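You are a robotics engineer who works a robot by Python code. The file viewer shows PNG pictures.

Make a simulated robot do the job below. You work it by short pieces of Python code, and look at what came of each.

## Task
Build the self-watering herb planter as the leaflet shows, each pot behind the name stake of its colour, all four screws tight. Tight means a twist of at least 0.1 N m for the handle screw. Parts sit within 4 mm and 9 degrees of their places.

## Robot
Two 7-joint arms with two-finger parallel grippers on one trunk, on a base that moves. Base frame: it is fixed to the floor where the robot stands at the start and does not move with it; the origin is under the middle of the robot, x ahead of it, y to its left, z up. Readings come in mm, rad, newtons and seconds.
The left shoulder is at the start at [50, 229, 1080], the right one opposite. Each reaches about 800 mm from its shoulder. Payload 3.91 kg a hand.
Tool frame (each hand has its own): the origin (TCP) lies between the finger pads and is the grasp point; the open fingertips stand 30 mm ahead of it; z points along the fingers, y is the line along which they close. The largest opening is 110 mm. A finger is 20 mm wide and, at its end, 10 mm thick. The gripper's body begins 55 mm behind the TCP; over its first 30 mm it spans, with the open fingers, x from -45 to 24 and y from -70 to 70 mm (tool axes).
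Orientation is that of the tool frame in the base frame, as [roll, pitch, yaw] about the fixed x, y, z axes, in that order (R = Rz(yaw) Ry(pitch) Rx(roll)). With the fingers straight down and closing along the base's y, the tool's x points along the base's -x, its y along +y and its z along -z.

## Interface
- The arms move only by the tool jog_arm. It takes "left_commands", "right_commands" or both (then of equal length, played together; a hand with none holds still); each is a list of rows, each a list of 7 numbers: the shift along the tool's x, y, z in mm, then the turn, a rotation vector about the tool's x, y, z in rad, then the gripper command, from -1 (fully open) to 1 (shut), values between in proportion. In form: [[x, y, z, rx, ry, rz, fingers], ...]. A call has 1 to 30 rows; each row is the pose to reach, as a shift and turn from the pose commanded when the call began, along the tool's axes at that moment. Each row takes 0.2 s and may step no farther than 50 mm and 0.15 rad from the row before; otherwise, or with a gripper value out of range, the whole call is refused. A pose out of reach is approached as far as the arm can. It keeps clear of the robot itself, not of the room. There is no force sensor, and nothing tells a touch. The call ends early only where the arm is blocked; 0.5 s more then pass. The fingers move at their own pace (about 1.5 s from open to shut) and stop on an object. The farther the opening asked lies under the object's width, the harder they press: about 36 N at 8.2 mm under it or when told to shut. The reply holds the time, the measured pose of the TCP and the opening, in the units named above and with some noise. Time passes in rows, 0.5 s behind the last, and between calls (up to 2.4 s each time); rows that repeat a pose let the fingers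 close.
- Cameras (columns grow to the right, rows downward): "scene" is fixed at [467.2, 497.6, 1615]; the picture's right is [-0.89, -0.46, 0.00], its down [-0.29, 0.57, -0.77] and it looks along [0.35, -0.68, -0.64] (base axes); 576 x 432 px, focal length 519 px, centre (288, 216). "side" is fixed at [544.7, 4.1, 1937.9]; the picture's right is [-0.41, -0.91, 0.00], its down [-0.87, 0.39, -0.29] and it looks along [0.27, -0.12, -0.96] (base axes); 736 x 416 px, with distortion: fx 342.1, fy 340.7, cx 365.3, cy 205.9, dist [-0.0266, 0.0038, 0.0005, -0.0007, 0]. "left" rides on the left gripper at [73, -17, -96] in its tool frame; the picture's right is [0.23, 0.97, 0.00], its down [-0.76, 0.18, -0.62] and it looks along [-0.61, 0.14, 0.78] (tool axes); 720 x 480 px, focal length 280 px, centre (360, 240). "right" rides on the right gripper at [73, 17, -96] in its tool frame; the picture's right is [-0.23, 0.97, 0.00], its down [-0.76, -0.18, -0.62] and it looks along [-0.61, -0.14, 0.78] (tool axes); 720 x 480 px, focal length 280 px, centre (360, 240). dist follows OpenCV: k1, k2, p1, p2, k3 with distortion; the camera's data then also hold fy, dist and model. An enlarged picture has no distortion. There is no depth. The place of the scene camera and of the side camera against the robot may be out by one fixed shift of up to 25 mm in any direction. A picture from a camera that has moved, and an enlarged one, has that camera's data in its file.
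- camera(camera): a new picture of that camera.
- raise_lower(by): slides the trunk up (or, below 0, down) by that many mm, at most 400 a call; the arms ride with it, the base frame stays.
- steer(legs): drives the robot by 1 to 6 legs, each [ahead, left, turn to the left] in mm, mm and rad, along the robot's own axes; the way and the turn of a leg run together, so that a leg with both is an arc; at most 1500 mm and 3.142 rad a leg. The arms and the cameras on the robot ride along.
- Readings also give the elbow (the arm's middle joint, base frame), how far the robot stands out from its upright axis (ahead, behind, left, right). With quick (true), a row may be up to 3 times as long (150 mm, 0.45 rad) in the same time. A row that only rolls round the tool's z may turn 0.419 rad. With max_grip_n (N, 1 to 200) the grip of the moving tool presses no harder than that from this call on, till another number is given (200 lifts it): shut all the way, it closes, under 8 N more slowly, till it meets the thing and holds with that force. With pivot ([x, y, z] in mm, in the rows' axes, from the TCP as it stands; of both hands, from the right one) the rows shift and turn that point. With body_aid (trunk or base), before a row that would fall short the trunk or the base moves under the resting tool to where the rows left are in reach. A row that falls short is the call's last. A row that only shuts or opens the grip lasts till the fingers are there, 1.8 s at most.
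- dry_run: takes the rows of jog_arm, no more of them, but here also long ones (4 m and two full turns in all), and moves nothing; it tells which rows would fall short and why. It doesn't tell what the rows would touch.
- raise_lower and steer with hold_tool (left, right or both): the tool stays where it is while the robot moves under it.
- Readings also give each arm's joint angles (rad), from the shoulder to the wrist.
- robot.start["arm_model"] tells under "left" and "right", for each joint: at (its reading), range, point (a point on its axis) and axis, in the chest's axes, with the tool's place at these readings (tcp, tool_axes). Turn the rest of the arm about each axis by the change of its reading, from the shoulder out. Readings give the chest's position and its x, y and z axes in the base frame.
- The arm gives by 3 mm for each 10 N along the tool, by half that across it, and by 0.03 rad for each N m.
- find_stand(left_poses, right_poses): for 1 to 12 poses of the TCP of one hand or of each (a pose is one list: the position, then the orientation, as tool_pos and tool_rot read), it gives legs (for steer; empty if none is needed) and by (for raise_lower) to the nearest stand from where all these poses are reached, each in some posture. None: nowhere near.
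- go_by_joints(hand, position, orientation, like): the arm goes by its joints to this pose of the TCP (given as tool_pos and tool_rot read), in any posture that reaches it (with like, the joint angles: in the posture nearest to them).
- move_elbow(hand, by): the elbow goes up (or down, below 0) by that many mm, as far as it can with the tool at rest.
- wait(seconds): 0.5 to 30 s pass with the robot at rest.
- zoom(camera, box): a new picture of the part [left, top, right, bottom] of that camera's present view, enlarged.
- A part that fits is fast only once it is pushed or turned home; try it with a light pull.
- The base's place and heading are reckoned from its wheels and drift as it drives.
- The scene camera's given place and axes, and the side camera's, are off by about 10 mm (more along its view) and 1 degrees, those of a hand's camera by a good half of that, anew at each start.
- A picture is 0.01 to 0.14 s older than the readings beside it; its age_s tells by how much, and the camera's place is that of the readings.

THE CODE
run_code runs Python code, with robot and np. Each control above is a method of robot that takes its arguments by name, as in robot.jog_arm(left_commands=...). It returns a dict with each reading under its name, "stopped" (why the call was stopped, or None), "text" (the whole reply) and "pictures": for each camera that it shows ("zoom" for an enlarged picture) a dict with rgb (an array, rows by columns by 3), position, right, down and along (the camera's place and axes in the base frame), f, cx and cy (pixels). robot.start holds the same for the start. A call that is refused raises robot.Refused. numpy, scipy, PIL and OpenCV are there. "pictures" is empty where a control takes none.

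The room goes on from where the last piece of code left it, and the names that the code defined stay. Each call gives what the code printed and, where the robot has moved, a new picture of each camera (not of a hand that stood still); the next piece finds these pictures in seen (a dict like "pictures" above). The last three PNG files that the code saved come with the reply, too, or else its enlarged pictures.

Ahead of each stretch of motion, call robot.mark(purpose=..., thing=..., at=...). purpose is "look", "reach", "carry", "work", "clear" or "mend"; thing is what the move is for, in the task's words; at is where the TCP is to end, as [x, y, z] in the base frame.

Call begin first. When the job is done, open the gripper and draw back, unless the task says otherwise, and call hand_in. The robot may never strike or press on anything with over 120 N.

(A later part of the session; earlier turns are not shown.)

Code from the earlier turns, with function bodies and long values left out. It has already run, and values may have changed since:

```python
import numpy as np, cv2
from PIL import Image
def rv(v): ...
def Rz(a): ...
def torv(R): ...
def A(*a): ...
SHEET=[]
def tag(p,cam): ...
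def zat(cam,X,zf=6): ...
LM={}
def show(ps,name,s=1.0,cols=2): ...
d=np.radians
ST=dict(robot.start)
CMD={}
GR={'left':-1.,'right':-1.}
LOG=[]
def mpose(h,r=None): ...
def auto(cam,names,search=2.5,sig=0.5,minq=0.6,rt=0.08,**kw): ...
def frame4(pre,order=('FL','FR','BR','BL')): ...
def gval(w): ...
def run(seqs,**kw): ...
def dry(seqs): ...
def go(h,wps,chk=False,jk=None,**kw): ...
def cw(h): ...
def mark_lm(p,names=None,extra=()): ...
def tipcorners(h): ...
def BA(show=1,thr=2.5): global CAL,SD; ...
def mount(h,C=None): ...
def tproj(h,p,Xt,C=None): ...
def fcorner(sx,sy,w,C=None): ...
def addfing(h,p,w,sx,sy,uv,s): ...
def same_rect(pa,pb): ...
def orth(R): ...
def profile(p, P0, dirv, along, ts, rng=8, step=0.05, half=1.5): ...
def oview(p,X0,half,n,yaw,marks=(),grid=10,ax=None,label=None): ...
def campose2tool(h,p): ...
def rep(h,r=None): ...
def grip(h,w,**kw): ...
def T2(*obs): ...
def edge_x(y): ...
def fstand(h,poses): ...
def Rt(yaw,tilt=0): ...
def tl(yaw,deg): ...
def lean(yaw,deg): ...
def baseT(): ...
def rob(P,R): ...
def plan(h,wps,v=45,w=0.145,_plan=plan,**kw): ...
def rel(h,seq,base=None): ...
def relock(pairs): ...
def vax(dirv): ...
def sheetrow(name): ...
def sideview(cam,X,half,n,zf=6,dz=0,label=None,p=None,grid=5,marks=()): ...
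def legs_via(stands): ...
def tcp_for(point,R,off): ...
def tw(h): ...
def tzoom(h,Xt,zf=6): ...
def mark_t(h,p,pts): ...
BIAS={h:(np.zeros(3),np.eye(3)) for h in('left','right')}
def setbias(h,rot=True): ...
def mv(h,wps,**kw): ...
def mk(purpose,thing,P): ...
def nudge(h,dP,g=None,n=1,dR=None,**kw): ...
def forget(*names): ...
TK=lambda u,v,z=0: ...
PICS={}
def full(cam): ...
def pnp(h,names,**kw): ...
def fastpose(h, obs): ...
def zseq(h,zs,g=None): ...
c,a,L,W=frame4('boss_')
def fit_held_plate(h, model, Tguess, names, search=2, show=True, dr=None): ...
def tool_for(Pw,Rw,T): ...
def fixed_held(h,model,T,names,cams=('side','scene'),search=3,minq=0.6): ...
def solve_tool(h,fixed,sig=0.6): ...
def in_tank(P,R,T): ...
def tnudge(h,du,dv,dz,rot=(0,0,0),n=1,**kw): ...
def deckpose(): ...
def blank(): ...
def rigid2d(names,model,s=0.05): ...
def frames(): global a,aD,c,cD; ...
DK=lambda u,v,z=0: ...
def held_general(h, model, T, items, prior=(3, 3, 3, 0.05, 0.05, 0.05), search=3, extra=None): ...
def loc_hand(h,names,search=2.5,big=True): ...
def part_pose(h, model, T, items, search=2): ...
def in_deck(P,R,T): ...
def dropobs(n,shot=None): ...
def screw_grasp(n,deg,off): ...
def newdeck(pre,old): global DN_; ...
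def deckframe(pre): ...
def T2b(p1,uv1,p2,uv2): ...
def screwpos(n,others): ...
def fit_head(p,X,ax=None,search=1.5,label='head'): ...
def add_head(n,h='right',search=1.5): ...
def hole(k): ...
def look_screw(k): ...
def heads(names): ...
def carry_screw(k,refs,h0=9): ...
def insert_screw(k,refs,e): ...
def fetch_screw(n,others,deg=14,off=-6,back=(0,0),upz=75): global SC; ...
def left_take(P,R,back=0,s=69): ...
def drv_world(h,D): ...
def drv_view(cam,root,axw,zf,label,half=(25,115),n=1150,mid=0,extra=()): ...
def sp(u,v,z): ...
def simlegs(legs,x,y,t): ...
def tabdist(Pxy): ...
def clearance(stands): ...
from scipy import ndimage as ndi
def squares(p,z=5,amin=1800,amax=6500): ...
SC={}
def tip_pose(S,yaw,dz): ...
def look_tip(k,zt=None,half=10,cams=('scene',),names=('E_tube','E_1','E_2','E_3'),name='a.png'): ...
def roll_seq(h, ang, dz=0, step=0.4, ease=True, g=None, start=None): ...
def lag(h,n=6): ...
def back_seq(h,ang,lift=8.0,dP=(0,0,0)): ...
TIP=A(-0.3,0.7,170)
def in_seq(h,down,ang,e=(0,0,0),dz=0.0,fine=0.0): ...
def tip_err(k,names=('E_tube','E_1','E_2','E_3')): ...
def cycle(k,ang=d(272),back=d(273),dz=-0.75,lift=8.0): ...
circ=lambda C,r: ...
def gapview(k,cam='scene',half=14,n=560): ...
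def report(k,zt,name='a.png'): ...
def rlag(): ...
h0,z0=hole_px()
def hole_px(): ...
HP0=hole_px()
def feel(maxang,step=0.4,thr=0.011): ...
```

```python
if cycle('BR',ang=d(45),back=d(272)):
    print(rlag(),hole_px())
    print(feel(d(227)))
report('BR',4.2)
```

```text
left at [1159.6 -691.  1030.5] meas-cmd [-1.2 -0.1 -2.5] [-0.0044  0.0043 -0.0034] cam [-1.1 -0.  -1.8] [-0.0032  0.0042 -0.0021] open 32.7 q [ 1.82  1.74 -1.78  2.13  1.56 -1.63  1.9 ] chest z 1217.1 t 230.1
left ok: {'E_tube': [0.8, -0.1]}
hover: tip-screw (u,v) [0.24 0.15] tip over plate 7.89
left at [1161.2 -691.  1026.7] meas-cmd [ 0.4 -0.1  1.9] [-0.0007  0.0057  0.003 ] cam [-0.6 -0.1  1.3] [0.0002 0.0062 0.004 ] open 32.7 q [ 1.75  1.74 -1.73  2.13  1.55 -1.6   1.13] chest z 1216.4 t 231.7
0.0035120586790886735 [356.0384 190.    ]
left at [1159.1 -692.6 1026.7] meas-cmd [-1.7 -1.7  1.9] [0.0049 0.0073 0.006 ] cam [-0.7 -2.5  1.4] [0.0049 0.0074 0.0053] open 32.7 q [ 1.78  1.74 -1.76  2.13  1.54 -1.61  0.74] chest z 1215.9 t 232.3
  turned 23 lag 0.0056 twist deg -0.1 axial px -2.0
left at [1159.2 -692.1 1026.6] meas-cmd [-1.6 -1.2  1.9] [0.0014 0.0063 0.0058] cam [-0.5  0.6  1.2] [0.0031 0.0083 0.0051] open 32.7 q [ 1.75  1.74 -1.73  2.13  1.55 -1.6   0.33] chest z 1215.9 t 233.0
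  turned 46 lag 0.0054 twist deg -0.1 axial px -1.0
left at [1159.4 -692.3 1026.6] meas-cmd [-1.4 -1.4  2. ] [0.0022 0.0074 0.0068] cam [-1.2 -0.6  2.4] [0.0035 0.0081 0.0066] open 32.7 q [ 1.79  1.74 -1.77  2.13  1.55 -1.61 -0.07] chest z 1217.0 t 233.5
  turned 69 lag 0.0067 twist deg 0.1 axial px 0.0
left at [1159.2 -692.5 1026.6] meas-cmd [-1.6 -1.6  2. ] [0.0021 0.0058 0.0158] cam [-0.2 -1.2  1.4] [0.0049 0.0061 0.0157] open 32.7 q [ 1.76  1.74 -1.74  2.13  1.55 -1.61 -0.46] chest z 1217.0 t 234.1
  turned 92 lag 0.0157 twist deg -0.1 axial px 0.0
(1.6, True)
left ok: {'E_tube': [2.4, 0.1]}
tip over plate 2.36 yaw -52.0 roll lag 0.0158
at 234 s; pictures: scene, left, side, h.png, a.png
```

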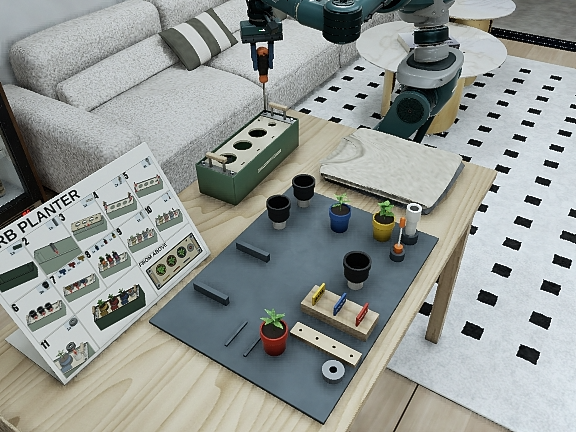

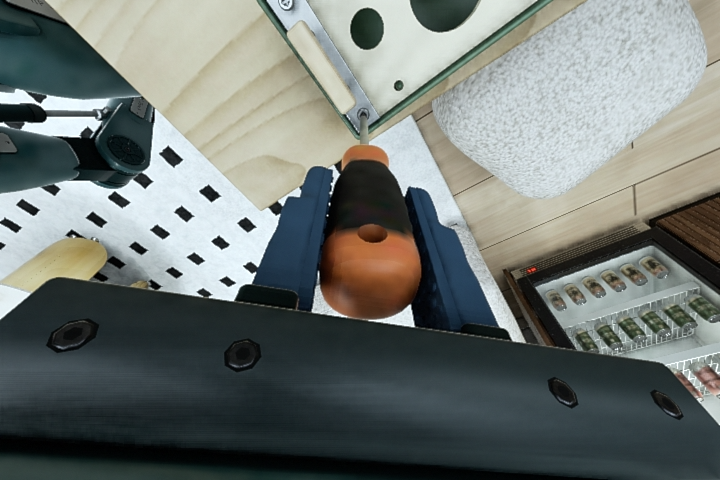

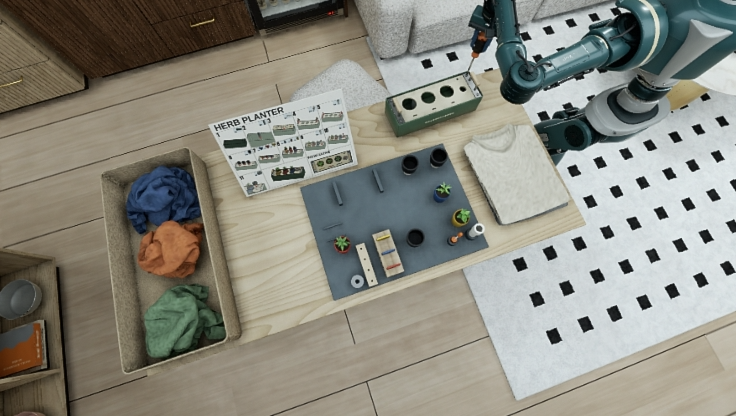

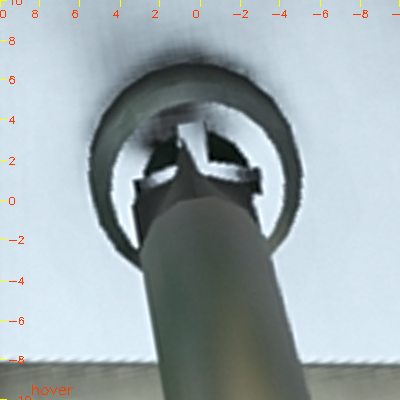

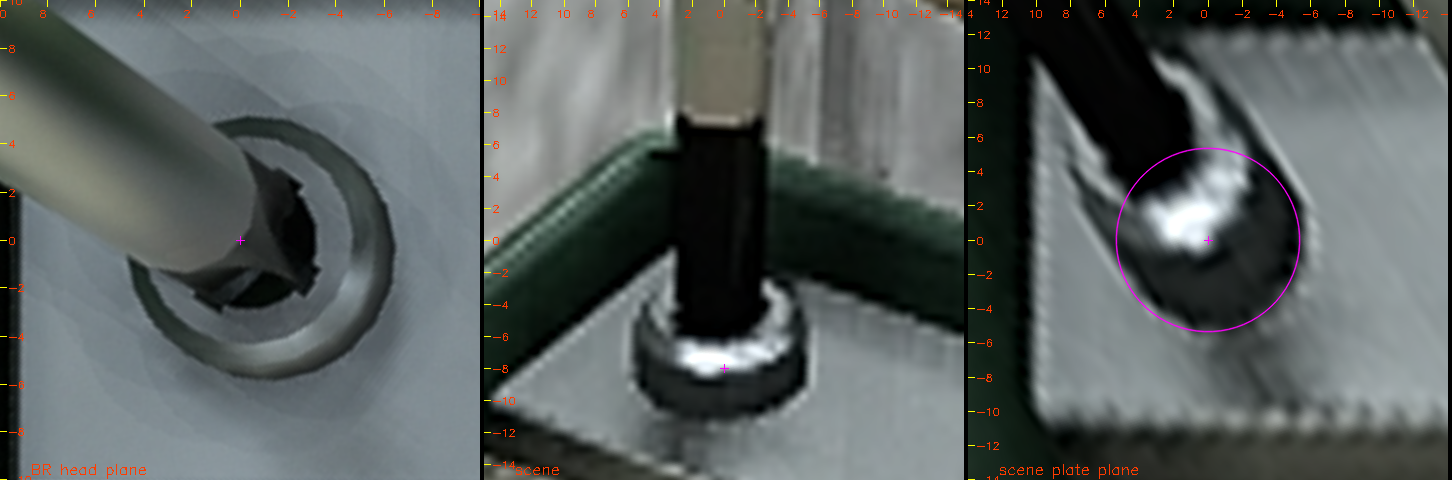

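```python
print(feel(0.1,step=0.1))
report('BR',4.0)
```

```text
left at [1158.9 -692.1 1026.6] meas-cmd [-1.9 -1.2  2. ] [-0.0008  0.0045  0.0188] cam [-1.  -1.   2.2] [0.0008 0.0045 0.0173] open 32.7 q [ 1.76  1.74 -1.74  2.13  1.55 -1.61 -0.56] chest z 1217.0 t 234.7
  turned 6 lag 0.0181 twist deg 0.0 axial px 1.0
(0.1, True)
left ok: {'E_tube': [1.8, -0.5]}
tip over plate 3.24 yaw -57.6 roll lag 0.0188
at 235 s; pictures: scene, left, side, a.png
```

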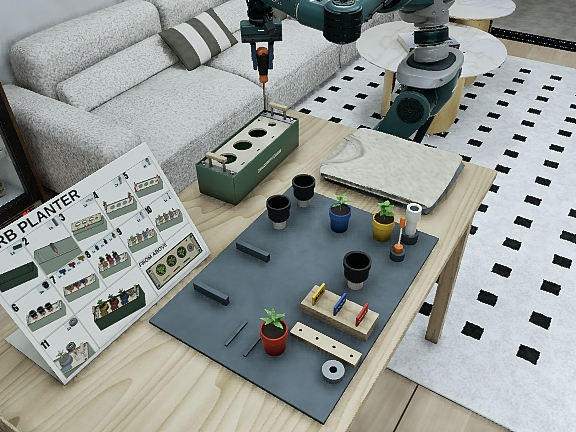

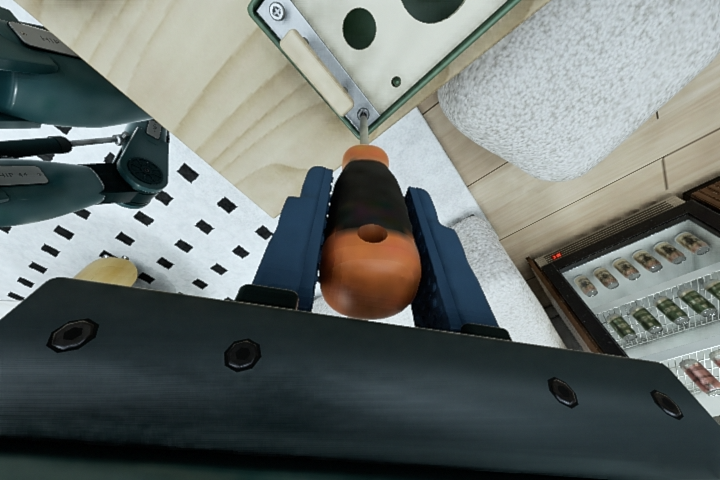

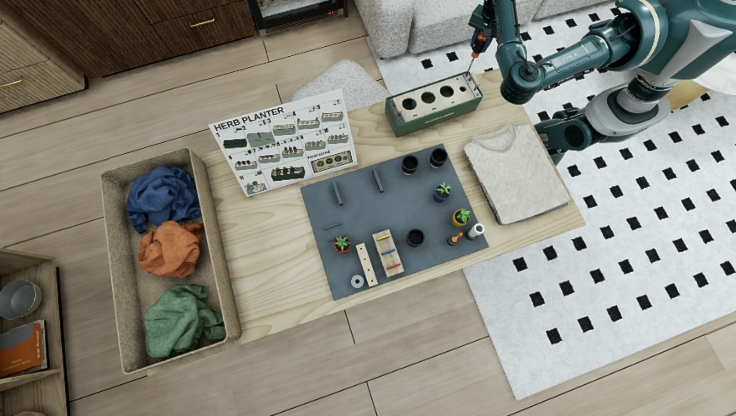

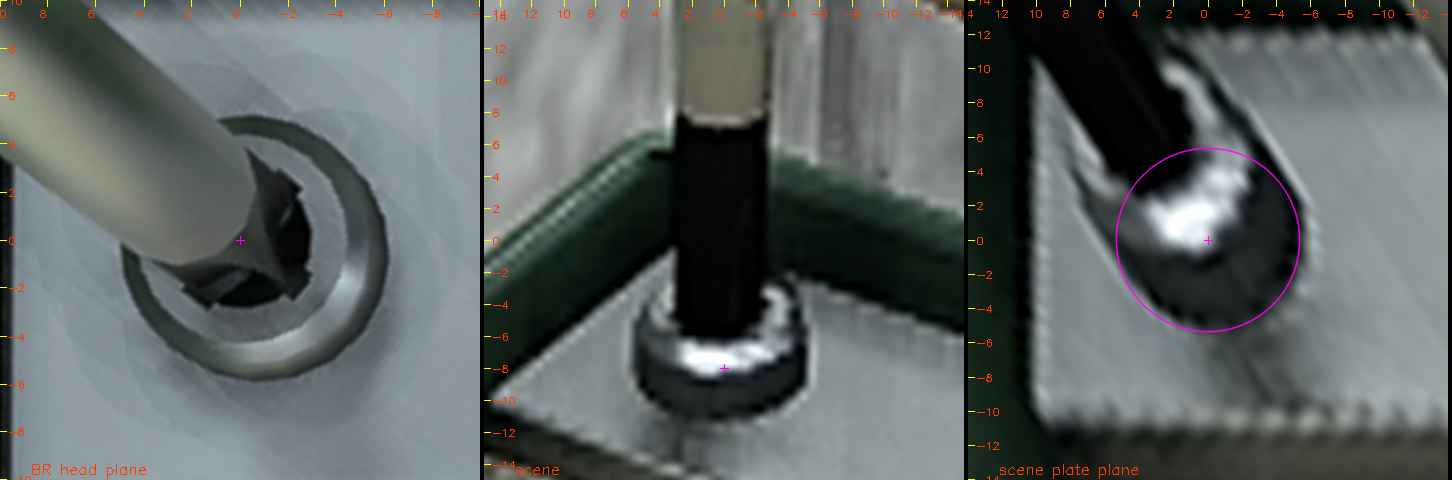

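```python
S=hole('FR')+A(0,0,7.8)
z=zat('left',S,6); oview(z,S,10,560,a,grid=2,marks=[S],label='FR left')
gS=SC.setdefault('FR',S); gapview('FR')
sideview('scene',hole('FR'),(15,15),560,zf=6,dz=8,label='scene',marks=[hole('FR')],grid=2)
sheetrow('a.png')
print(Rz(-a)@(SC['BR']-hole('BR')))
for k in ('BR','FR','FL','BL'): print(k,np.round(Rz(-a)@(LM['H_'+k]-hole(k)),2),np.round(Rz(-a)@(LM['boss_'+k]-hole(k)),2))
```

```text
[-0.8477  0.1991  6.9404]
BR [-0.01 -0.28  0.  ] [  0.01   0.28 -11.14]
FR [-0.31 -0.26  0.  ] [  0.31   0.26 -11.12]
FL [ 0.07 -0.33  0.  ] [ -0.07   0.33 -11.15]
BL [-0.06 -0.33  0.  ] [  0.06   0.33 -11.13]
at 235 s; pictures: a.png
```

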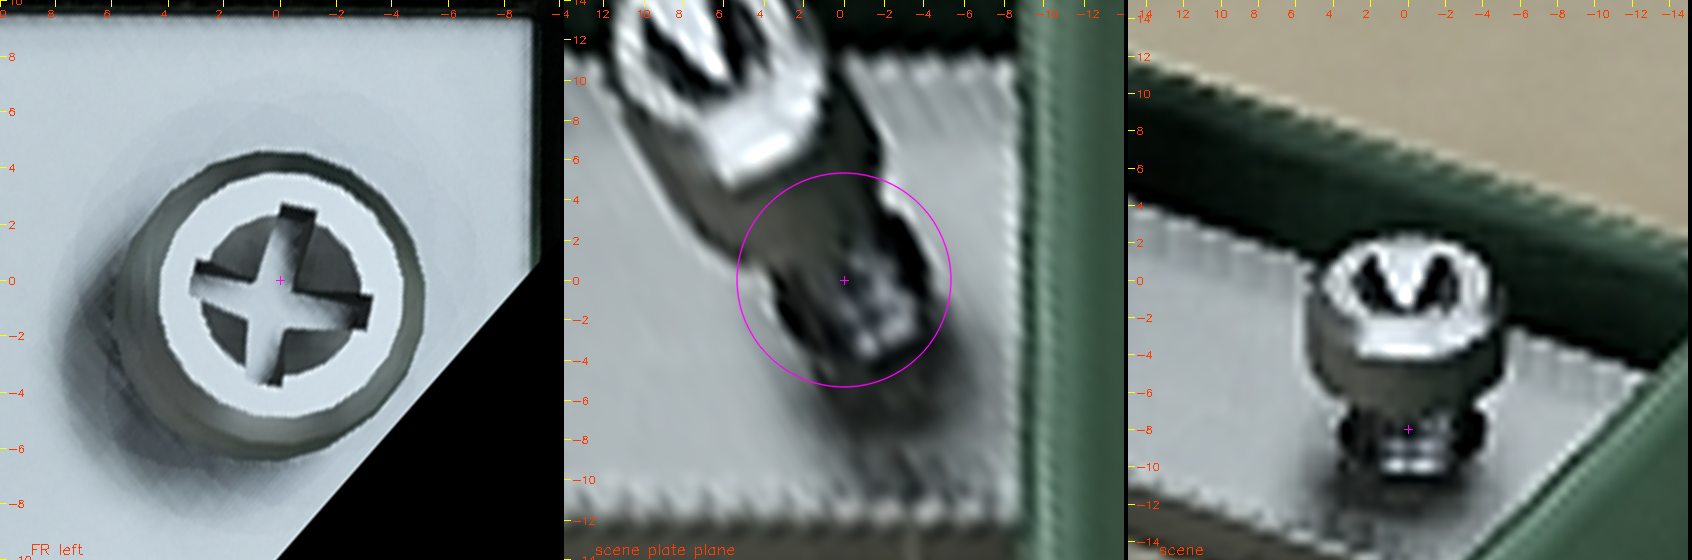

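```python
SC['FR']=hole('FR')+Rz(a)@A(-0.5,0,7.8)
BIAS['left']=(A(-1.6,-0.3,-1.2),rv(A(0.001,0.003,0)))
def leave_seq(lift=9):
    P,R=CMD['left']; g=GR['left']; R2=R@Rz(-0.03)
    return [(P+A(0,0,lift*0.35),R2,g),(P+A(0,0,lift),R2,g)]
def hop(k,yaws,via,thing):
    # lift out of the cross, pass the via points (tip positions), end 4 mm over screw k
    s0=leave_seq(); old=CMD['left']; CMD['left']=s0[-1][:2]
    b,Rb_=BIAS['left']; wps=[]
    for X,y in zip(via+[SC[k]+A(0,0,4)],yaws):
        P,R=tip_pose(X,y,0); wps.append((P-b,Rb_.T@R))
    s1=plan('left',wps,vend=(8,5),blend=22); CMD['left']=old
    if not dry({'left':s0+s1}): return False
    mk('carry','screwdriver to the '+thing,P); run({'left':s0+s1}); return True
hop('FR',[-35,45,71],[hole('BR')+A(0,0,60),hole('FR')+A(0,0,60)],'front right screw')
T_=look_tip('FR')
```

```text
dry: every row is in reach
left at [1067.2 -685.8 1035.2] meas-cmd [-1.1  0.  -1.3] [-0.0019  0.0046 -0.0051] cam [-0.8 -0.6 -1.3] [-0.0014  0.0031 -0.003 ] open 32.7 q [ 1.66  2.08 -1.62  2.37  1.56 -1.63  1.58] chest z 1223.2 t 239.1
left ok: {'E_tube': [1.5, 0.1]}
tip-screw (u,v,z) [ 0.77 -0.58  3.64] tip over plate 11.44 yaw 70.8 tilt [-0.0009 -0.0024] n 1
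at 239 s; pictures: scene, left, side, a.png
```

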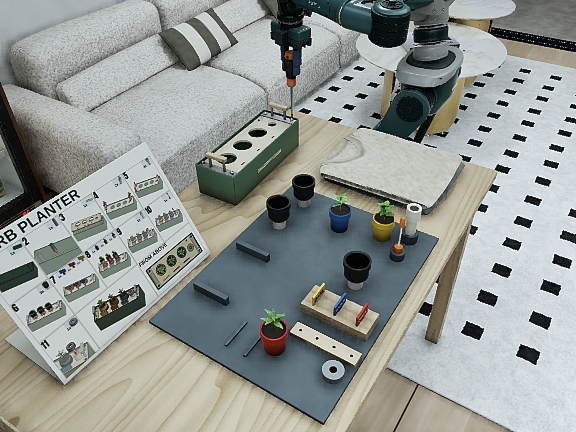

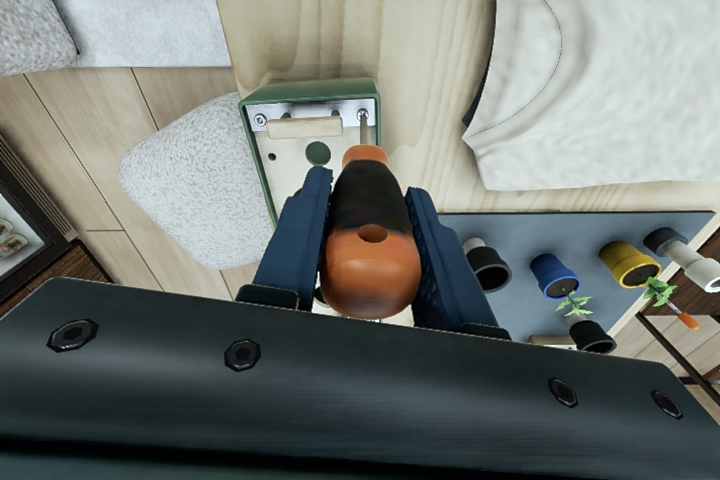

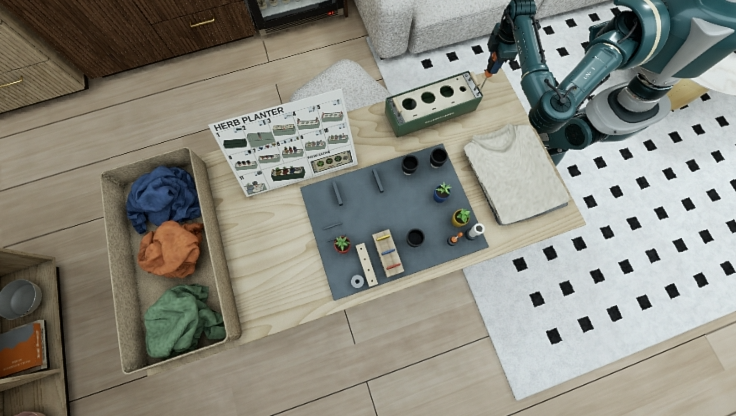

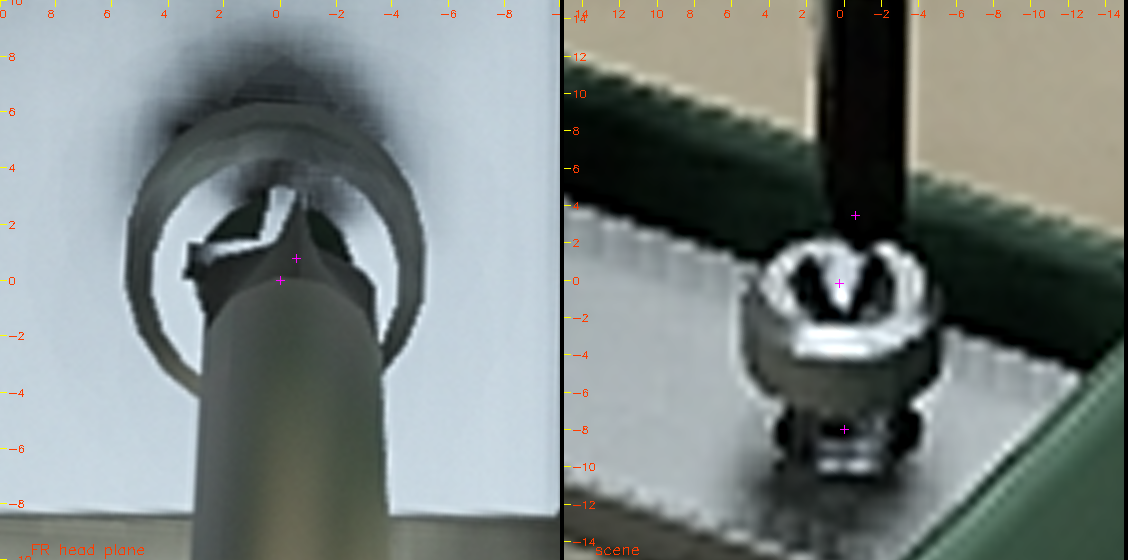

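```python
SC['FR']=SC['FR']+Rz(a)@A(0.1,0.15,0)
P_,R_=tw('left'); e=SC['FR']-(P_+R_@TIP); e[2]=0
mk('work','front right screw',P_+A(0,0,-8))
run({'left':in_seq('left',8.0,4.40,e=e*0.85,dz=-0.7)})
TURN={'BR':1478,'FR':np.degrees(4.40)-4}
report('FR',7.1)
```

```text
left at [1069.  -685.2 1030.1] meas-cmd [0.1 0.1 2.3] [-0.0019  0.0071  0.0018] cam [-0.4 -0.9  2.1] [-0.0012  0.0066  0.0021] open 32.7 q [ 1.62  2.08 -1.61  2.36  1.56 -1.6  -2.82] chest z 1219.9 t 242.5
left ok: {'E_tube': [2.0, -1.2]}
tip over plate 6.66 yaw 179.0 roll lag 0.0018
at 242 s; pictures: scene, left, side, a.png
```

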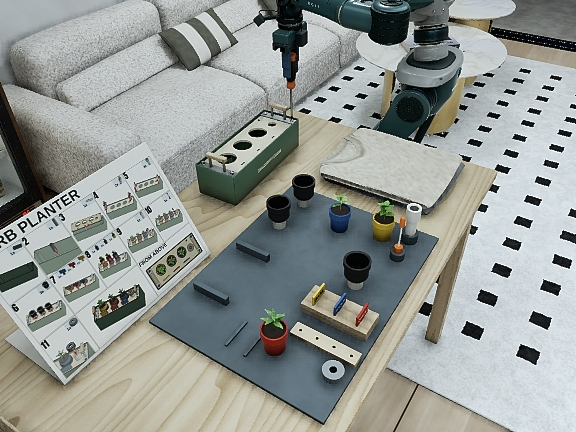

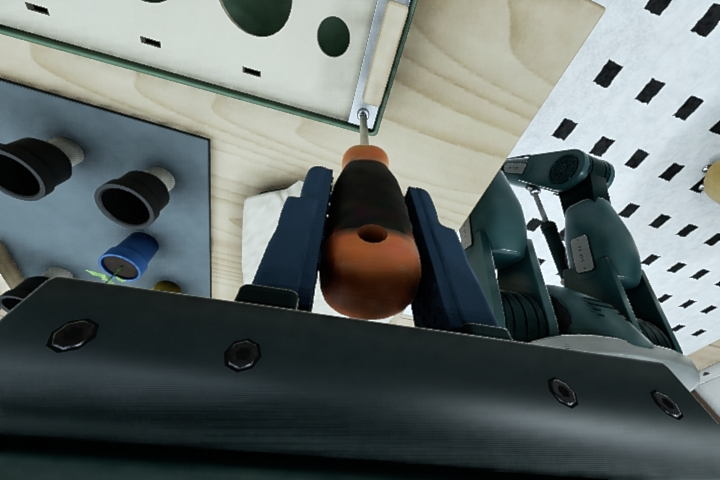

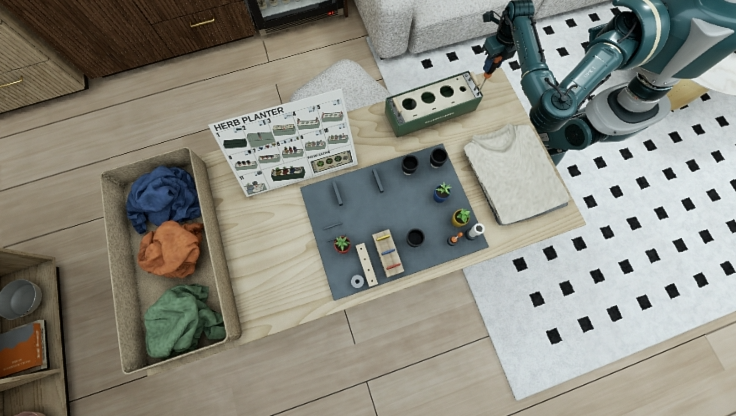

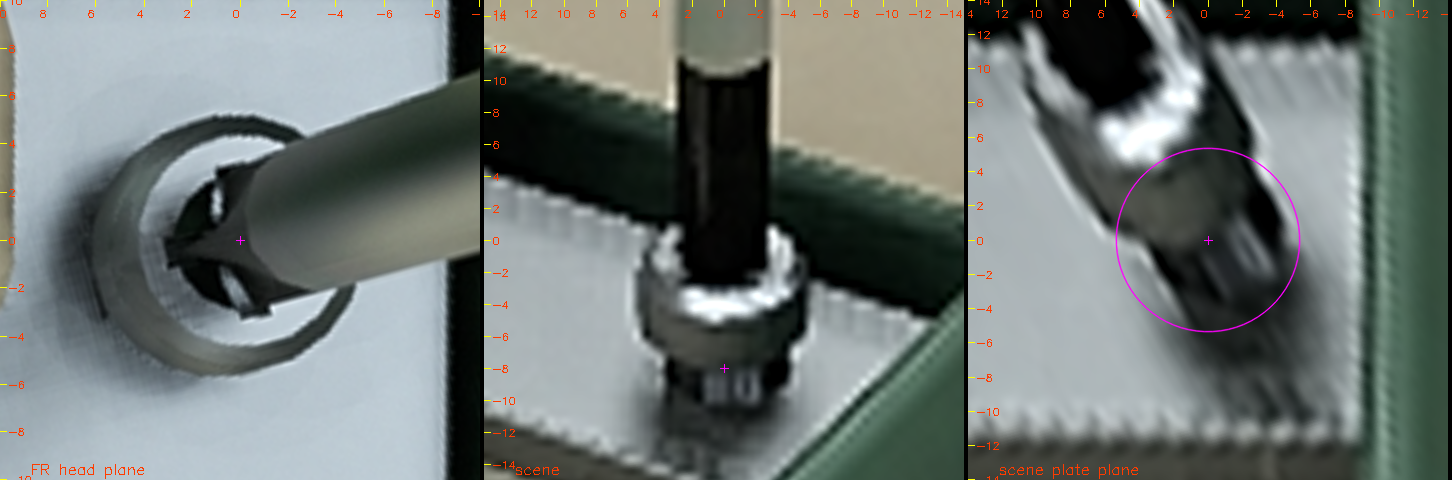

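```python
def cycles(k,n):
    ims=[]
    for i in range(n):
        if not cycle(k,back=d(272)): break
        TURN[k]+=270; L_=rlag(); print('total',round(TURN[k]),'lag',round(L_,4),hole_px())
        sideview('scene',hole(k),(15,10),480,zf=6,dz=8,label='%d'%TURN[k],marks=[hole(k)],grid=2); ims.append(SHEET.pop())
        if L_>0.011: break
    SHEET.extend(ims); sheetrow('c.png')
cycles('FR',3)
report('FR',4.9)
```

```text
left at [1070.7 -684.  1034. ] meas-cmd [ 1.7  1.2 -1.8] [-0.0032  0.0013  0.0027] cam [ 0.6  0.3 -1.9] [-0.0022  0.0023  0.0004] open 32.7 q [ 1.59  2.08 -1.56  2.36  1.59 -1.59  1.93] chest z 1218.3 t 245.7
left ok: {'E_tube': [2.0, -0.2]}
hover: tip-screw (u,v) [-0.69  0.8 ] tip over plate 10.34
left at [1067.5 -685.5 1030. ] meas-cmd [-0.8  0.3  3. ] [ 0.0033  0.0031 -0.0012] cam [-1.   0.1  2.9] [ 0.0015  0.0018 -0.0004] open 32.7 q [ 1.57  2.08 -1.57  2.37  1.57 -1.57 -2.81] chest z 1218.7 t 249.3
total 518 lag -0.0008 [354.7606 187.    ]
left at [1068.1 -686.3 1034.3] meas-cmd [-0.3 -0.6 -0.7] [0.0027 0.0037 0.0007] cam [-1.5  1.3 -0.6] [0.0009 0.0045 0.001 ] open 32.0 q [ 1.56  2.08 -1.54  2.37  1.59 -1.58  1.93] chest z 1219.3 t 252.6
left ok: {'E_tube': [0.5, 1.1]}
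hover: tip-screw (u,v) [-0.66 -0.93] tip over plate 10.64
left at [1068.6 -686.7 1028.4] meas-cmd [-0.4 -0.5  2.1] [ 0.0053  0.0041 -0.0002] cam [-2.3 -1.2  1.2] [0.0027 0.0037 0.0005] open 32.0 q [ 1.56  2.08 -1.57  2.37  1.57 -1.57 -2.81] chest z 1219.4 t 256.2
total 788 lag 0.0001 [352.6586 185.    ]
left at [1068.4 -686.2 1032.4] meas-cmd [-0.6  0.  -1.9] [ 0.0009 -0.0015  0.0017] cam [-0.8  0.  -1.5] [0.0019 0.0013 0.0002] open 32.0 q [ 1.56  2.08 -1.56  2.37  1.58 -1.57  1.94] chest z 1220.1 t 259.4
left ok: {'E_tube': [1.0, -0.1]}
hover: tip-screw (u,v) [-0.08  0.48] tip over plate 9.25
left at [1066.9 -684.3 1027.2] meas-cmd [-2.2  2.   1.7] [0.0013 0.0031 0.0018] cam [-2.4  0.2  2.5] [0.0016 0.0026 0.0009] open 32.0 q [ 1.54  2.08 -1.57  2.37  1.56 -1.54 -2.82] chest z 1222.0 t 263.0
total 1058 lag 0.0013 [352.868 186.   ]
left ok: {'E_tube': [0.5, -0.7]}
tip over plate 4.66 yaw 178.9 roll lag 0.0018
at 263 s; pictures: scene, side, h.png, c.png, a.png
```

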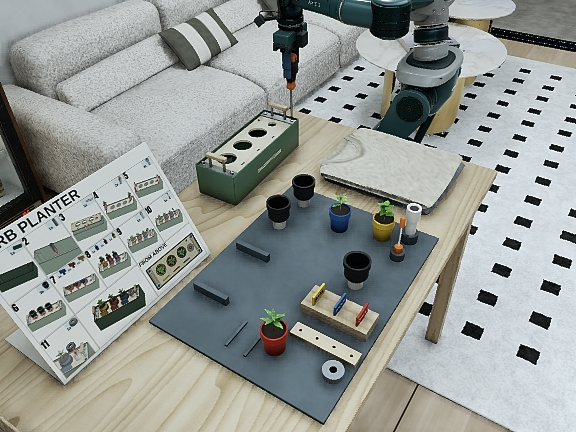

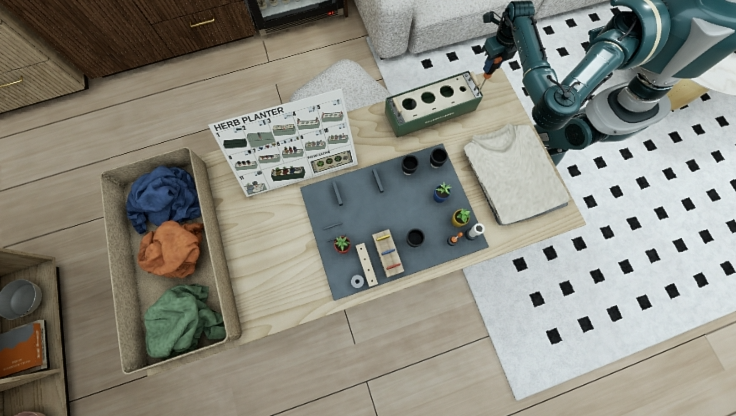

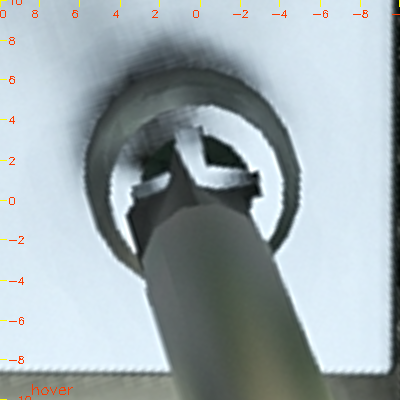

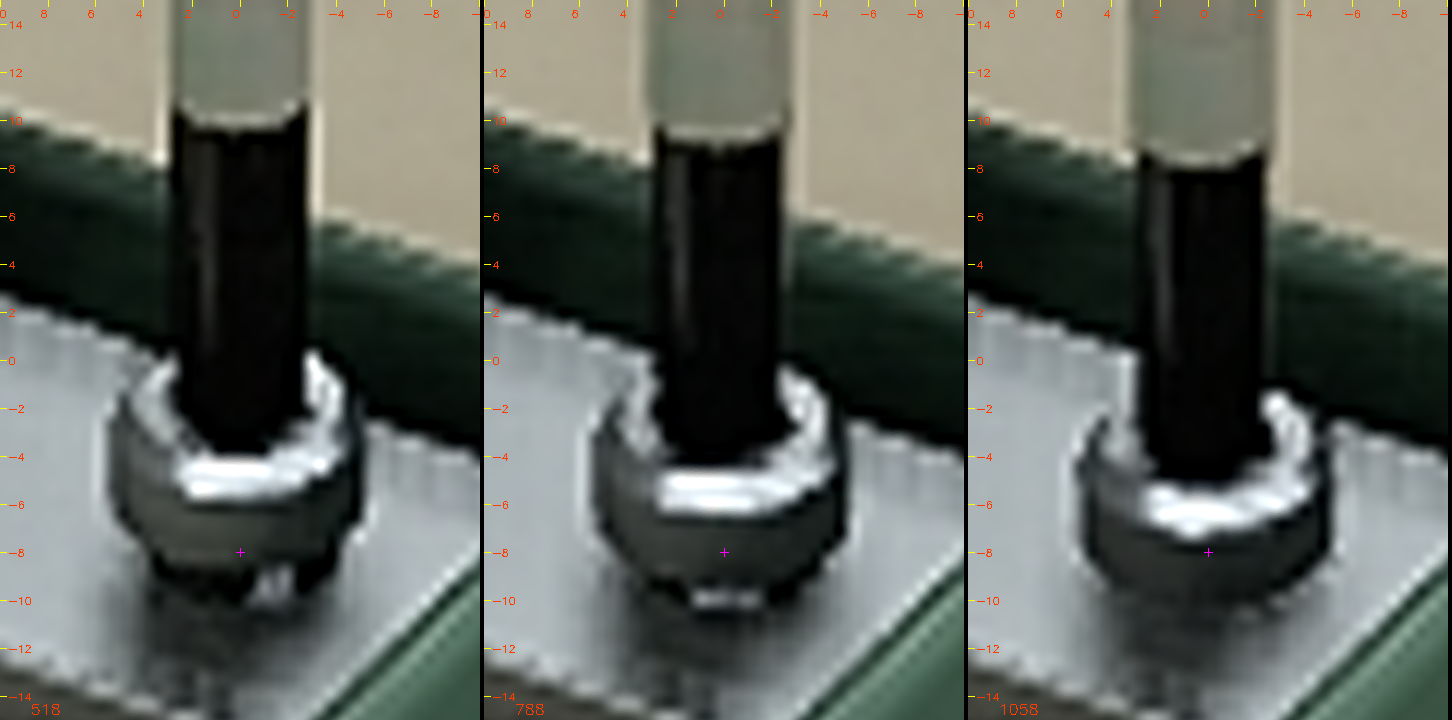

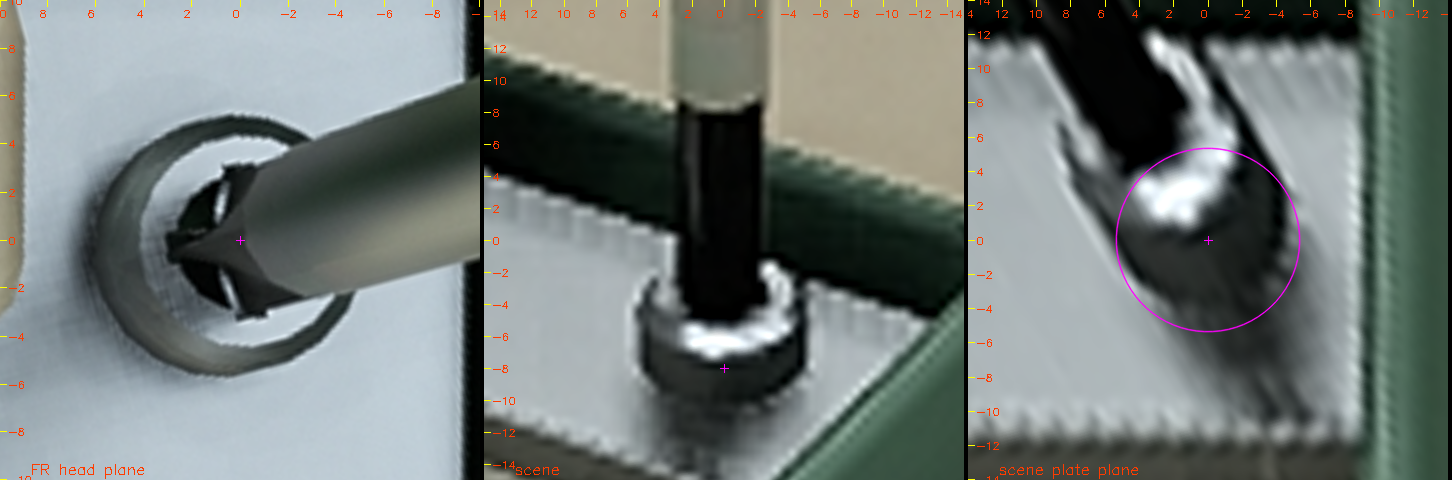

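```python
def finish(k,thr=0.0115):
    bulk=max(30,min(200,1425-TURN[k]))
    if cycle(k,ang=d(bulk+2),back=d(272)):
        TURN[k]+=bulk; L_=rlag(); print('total',TURN[k],'lag',L_)
        if L_<thr:
            t_,ok=feel(d(270-bulk),step=0.3,thr=thr); TURN[k]+=np.degrees(t_); print('total',TURN[k],ok)
cycles('FR',1)
if rlag()<0.008: finish('FR')
report('FR',4.0)
```

```text
left at [1069.4 -684.4 1032.4] meas-cmd [ 0.3  1.8 -1.1] [ 0.0009 -0.0015  0.0007] cam [-0.3  0.5 -2.9] [ 0.0007 -0.001   0.0024] open 32.0 q [ 1.5   2.08 -1.52  2.37  1.59 -1.54  1.93] chest z 1219.6 t 266.2
left ok: {'E_tube': [1.1, -1.0]}
hover: tip-screw (u,v) [-1.11  1.14] tip over plate 7.37
left at [1067.9 -686.9 1026.8] meas-cmd [-0.3  0.1  2. ] [ 0.0053  0.0041 -0.0012] cam [-0.7  0.7  2.9] [ 0.0039  0.0015 -0.0013] open 32.0 q [ 1.49  2.08 -1.52  2.37  1.58 -1.53 -2.81] chest z 1218.1 t 269.8
total 1328 lag -0.0013 [355.2815 186.    ]
left at [1067.9 -686.2 1032.4] meas-cmd [-0.2  0.8 -0.4] [-0.0031 -0.0016 -0.0033] cam [-0.7 -1.  -0.7] [-0.0018  0.0005 -0.0017] open 32.0 q [ 1.49  2.08 -1.52  2.37  1.59 -1.53  1.93] chest z 1222.0 t 273.1
left ok: {'E_tube': [0.8, -1.1]}
hover: tip-screw (u,v) [1.43 0.13] tip over plate 8.87
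left at [1068.5 -686.4 1026.5] meas-cmd [ 0.4 -0.4  2. ] [ 0.0018 -0.0011  0.0026] cam [-1.  -0.7  2.8] [ 0.001 -0.002  0.004] open 32.0 q [ 1.47  2.09 -1.52  2.37  1.57 -1.5   0.21] chest z 1221.2 t 275.2
total 1425.0 lag 0.0032778724154481874
left at [1068.8 -686.2 1026.5] meas-cmd [ 0.7 -0.2  2.1] [0.0014 0.0006 0.0046] cam [0.3 0.4 3.2] [0.0012 0.0008 0.0054] open 32.0 q [ 1.47  2.08 -1.51  2.37  1.58 -1.51 -0.09] chest z 1219.2 t 275.7
  turned 17 lag 0.005 twist deg -5.9 axial px -1.0
total 1442.1887338539248 True
left ok: {}
tip over plate 4.2 yaw -24.9 roll lag 0.0046
at 276 s; pictures: scene, left, side, c.png, h.png, a.png
```

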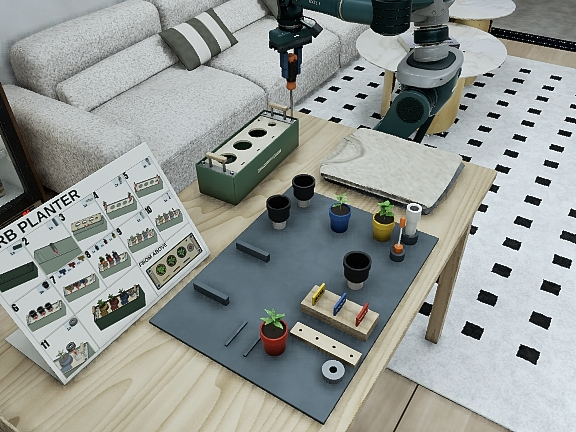

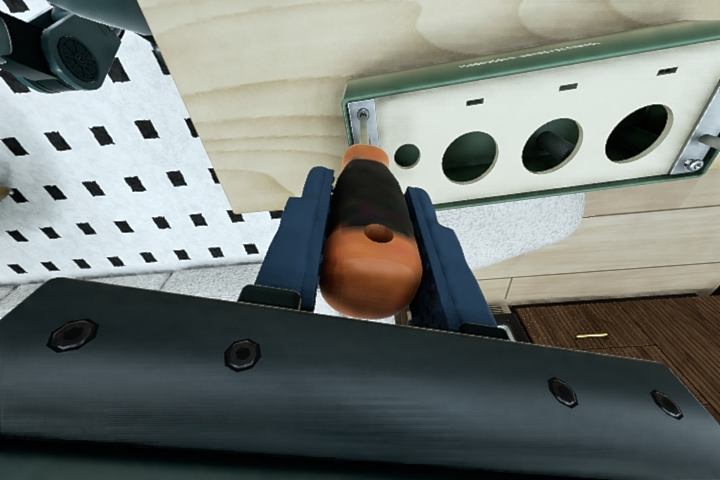

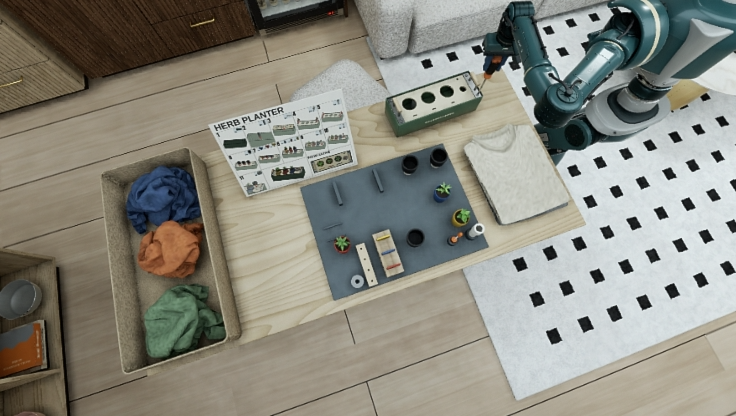

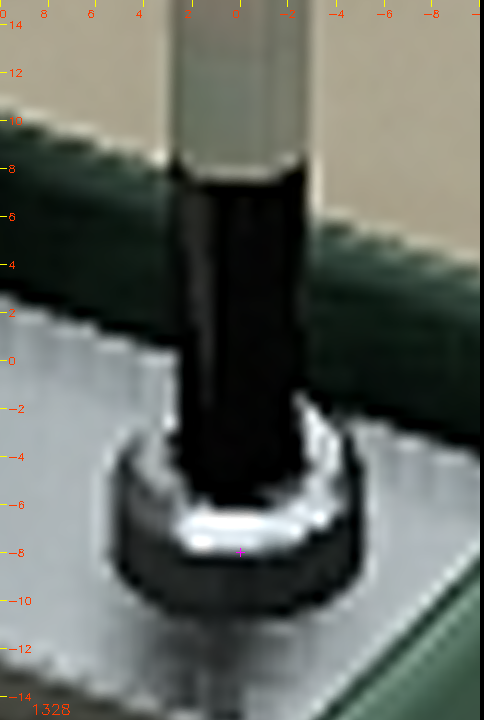

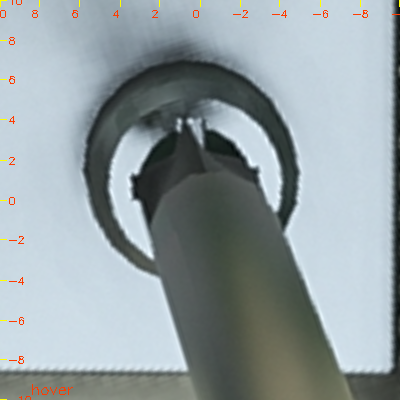

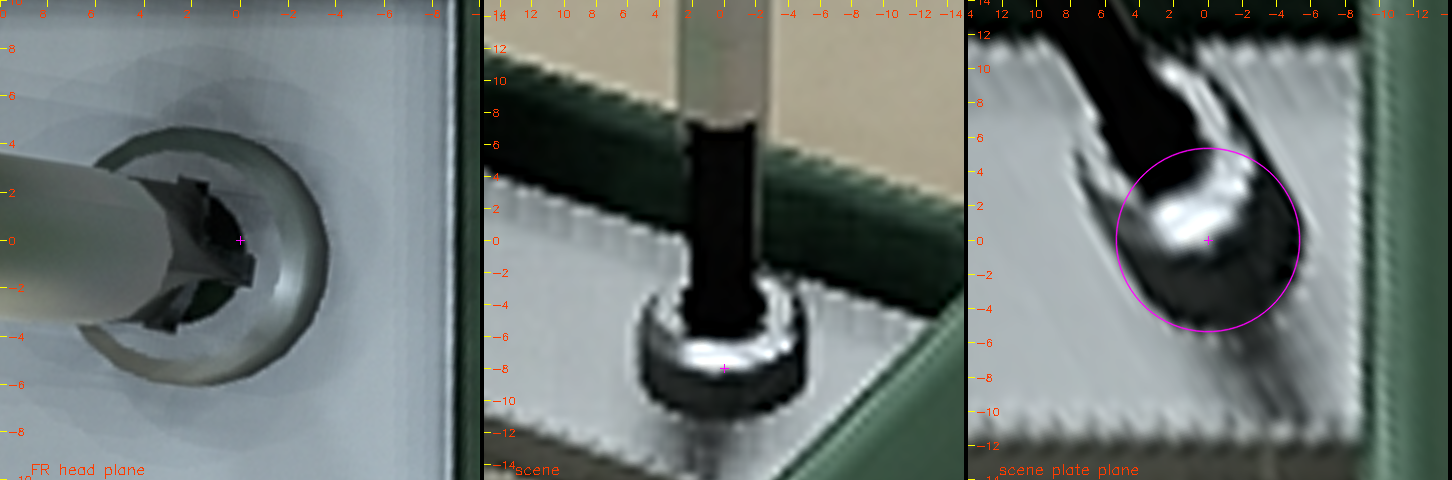

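```python
z=robot.zoom(camera='left',box=[312,193,432,273])['pictures']['zoom']
z2=robot.zoom(camera='left',box=[240,100,510,280])['pictures']['zoom']
show([z0,z],'a.png'); 
p_old=PICS[sorted([k for k in PICS if k.startswith('l')],key=lambda s:int(s[1:]))[-8]]
p_new=full('left')
SHEET.append(cv2.resize(p_old['rgb'][90:340,250:500].astype(np.uint8),None,fx=3,fy=3,interpolation=cv2.INTER_CUBIC)); SHEET.append(cv2.resize(p_new['rgb'][90:340,250:500].astype(np.uint8),None,fx=3,fy=3,interpolation=cv2.INTER_CUBIC)); sheetrow('b.png')
print(hole_px(),ST['left_opening'],p_old['shot'],p_new['shot'])
print([(l['shot'],l['left_opening']) for l in LOG[-45:]])
```

```text
[346.1459 187.    ] 32.0 l127 l134
[(90, 33.1), (91, 33.1), (92, 32.7), (93, 32.7), (94, 32.7), (95, 32.7), (96, 32.7), (97, 32.7), (98, 32.7), (99, 32.7), (100, 32.7), (101, 32.7), (102, 32.7), (103, 32.7), (104, 32.7), (105, 32.7), (106, 32.7), (107, 32.7), (108, 32.7), (109, 32.7), (110, 32.7), (111, 32.7), (112, 32.7), (113, 32.7), (114, 32.7), (115, 32.7), (116, 32.7), (117, 32.7), (118, 32.7), (119, 32.7), (120, 32.7), (121, 32.7), (122, 32.7), (123, 32.7), (124, 32.7), (125, 32.7), (126, 32.0), (127, 32.0), (128, 32.0), (129, 32.0), (130, 32.0), (131, 32.0), (132, 32.0), (133, 32.0), (134, 32.0)]
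at 276 s; pictures: a.png, b.png
```

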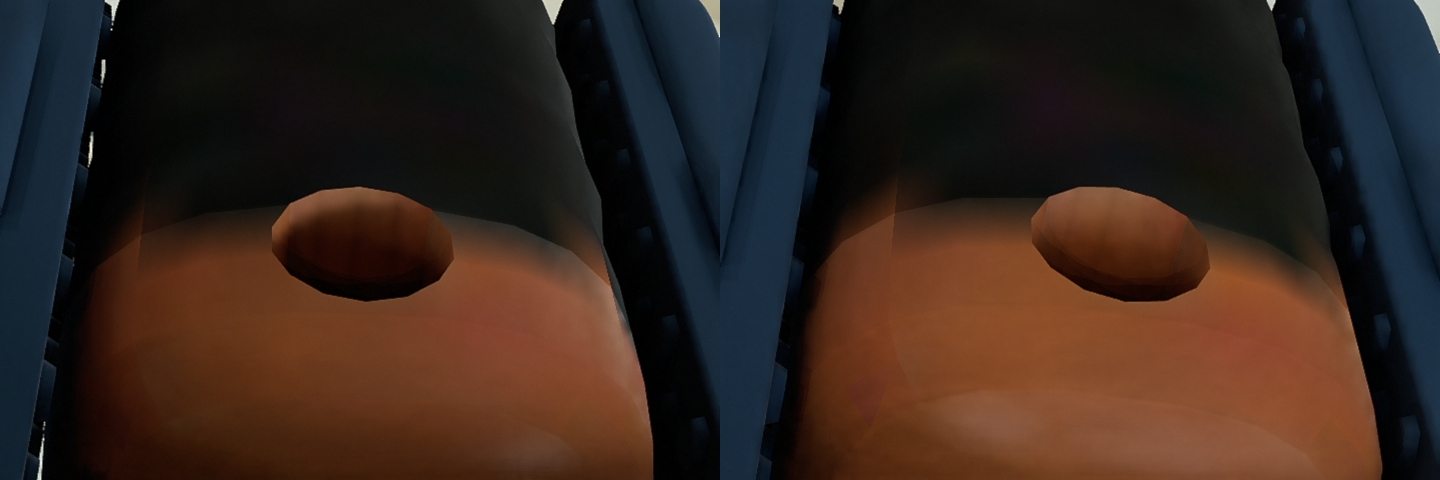

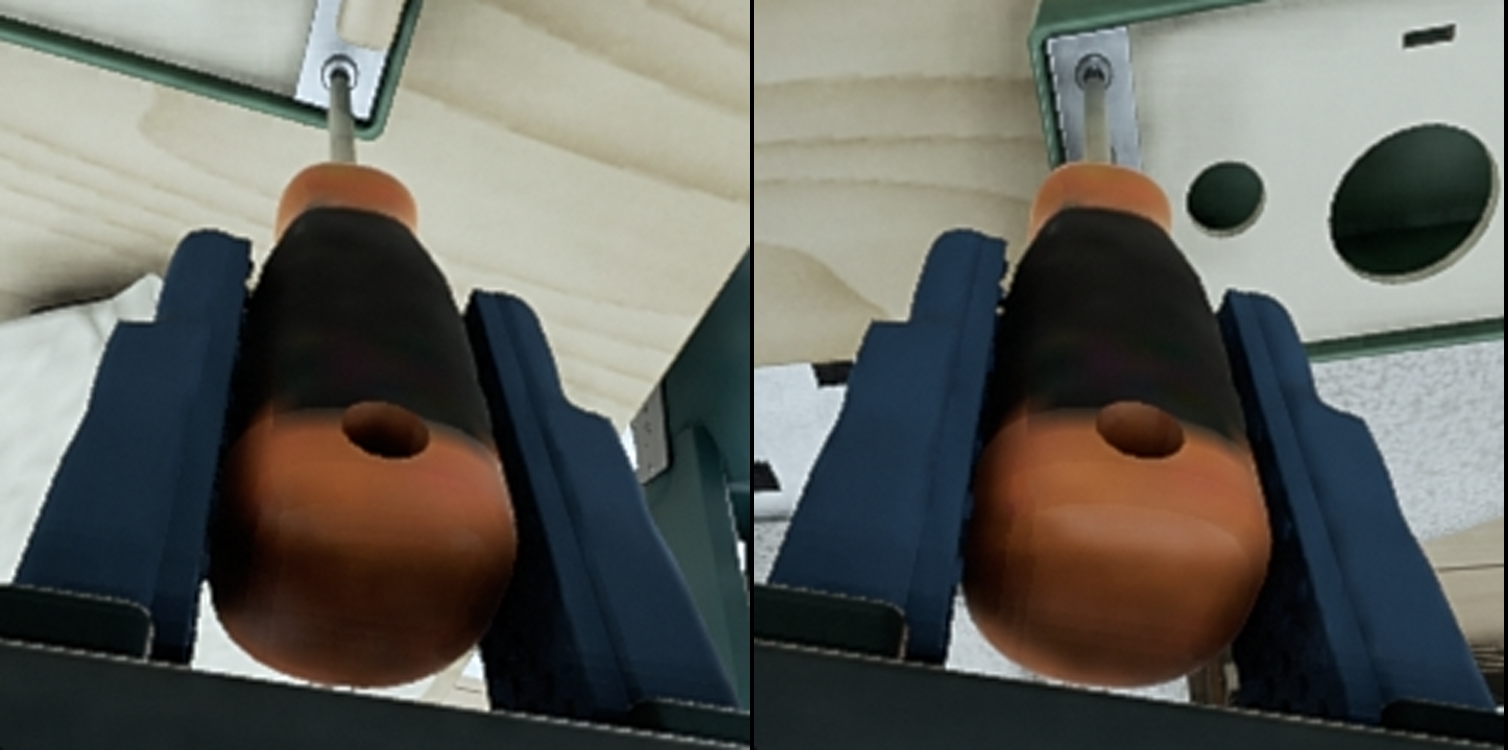

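```python
def _edge(im):
    g=np.log(cv2.GaussianBlur(im.astype(np.float32),(0,0),1.2)[...,0]+20); gx=cv2.Sobel(g,cv2.CV_32F,1,0); gy=cv2.Sobel(g,cv2.CV_32F,0,1)
    return cv2.GaussianBlur(np.minimum(np.hypot(gx,gy),0.5),(0,0),1.5)
HT=_edge(z['rgb'])[175:315,300:505]
def hole_px(im=None):
    if im is None: im=robot.zoom(camera='left',box=[312,193,432,273])['pictures']['zoom']['rgb']
    m=cv2.matchTemplate(_edge(im),HT,cv2.TM_CCOEFF_NORMED); y,x=np.unravel_index(m.argmax(),m.shape); return A(x-300.,y-175.)
print(hole_px(),hole_px(z0['rgb']))
t_,ok=feel(d(100),step=0.25,thr=0.0115); TURN['FR']+=np.degrees(t_); print(TURN)
report('FR',4.0)
```

```text
[0. 0.] [-47.   0.]
left at [1068.6 -686.3 1026.5] meas-cmd [ 0.5 -0.3  2.1] [-0.0012  0.0033  0.0166] cam [-0.8 -1.2  3.2] [ 0.0015 -0.0003  0.0139] open 32.0 q [ 1.45  2.09 -1.5   2.37  1.58 -1.5  -0.33] chest z 1219.2 t 276.3
  turned 14 lag 0.0152 twist deg 0.0 axial px 0.0
{'BR': 1478, 'FR': np.float64(1456.5126787321954)}
left ok: {'E_tube': [2.2, -1.1], 'E_1': [2.5, 0.3], 'E_2': [2.4, -0.3], 'E_3': [2.3, -0.7]}
tip over plate 2.7 yaw -38.7 roll lag 0.0166
at 276 s; pictures: scene, left, side, a.png
```

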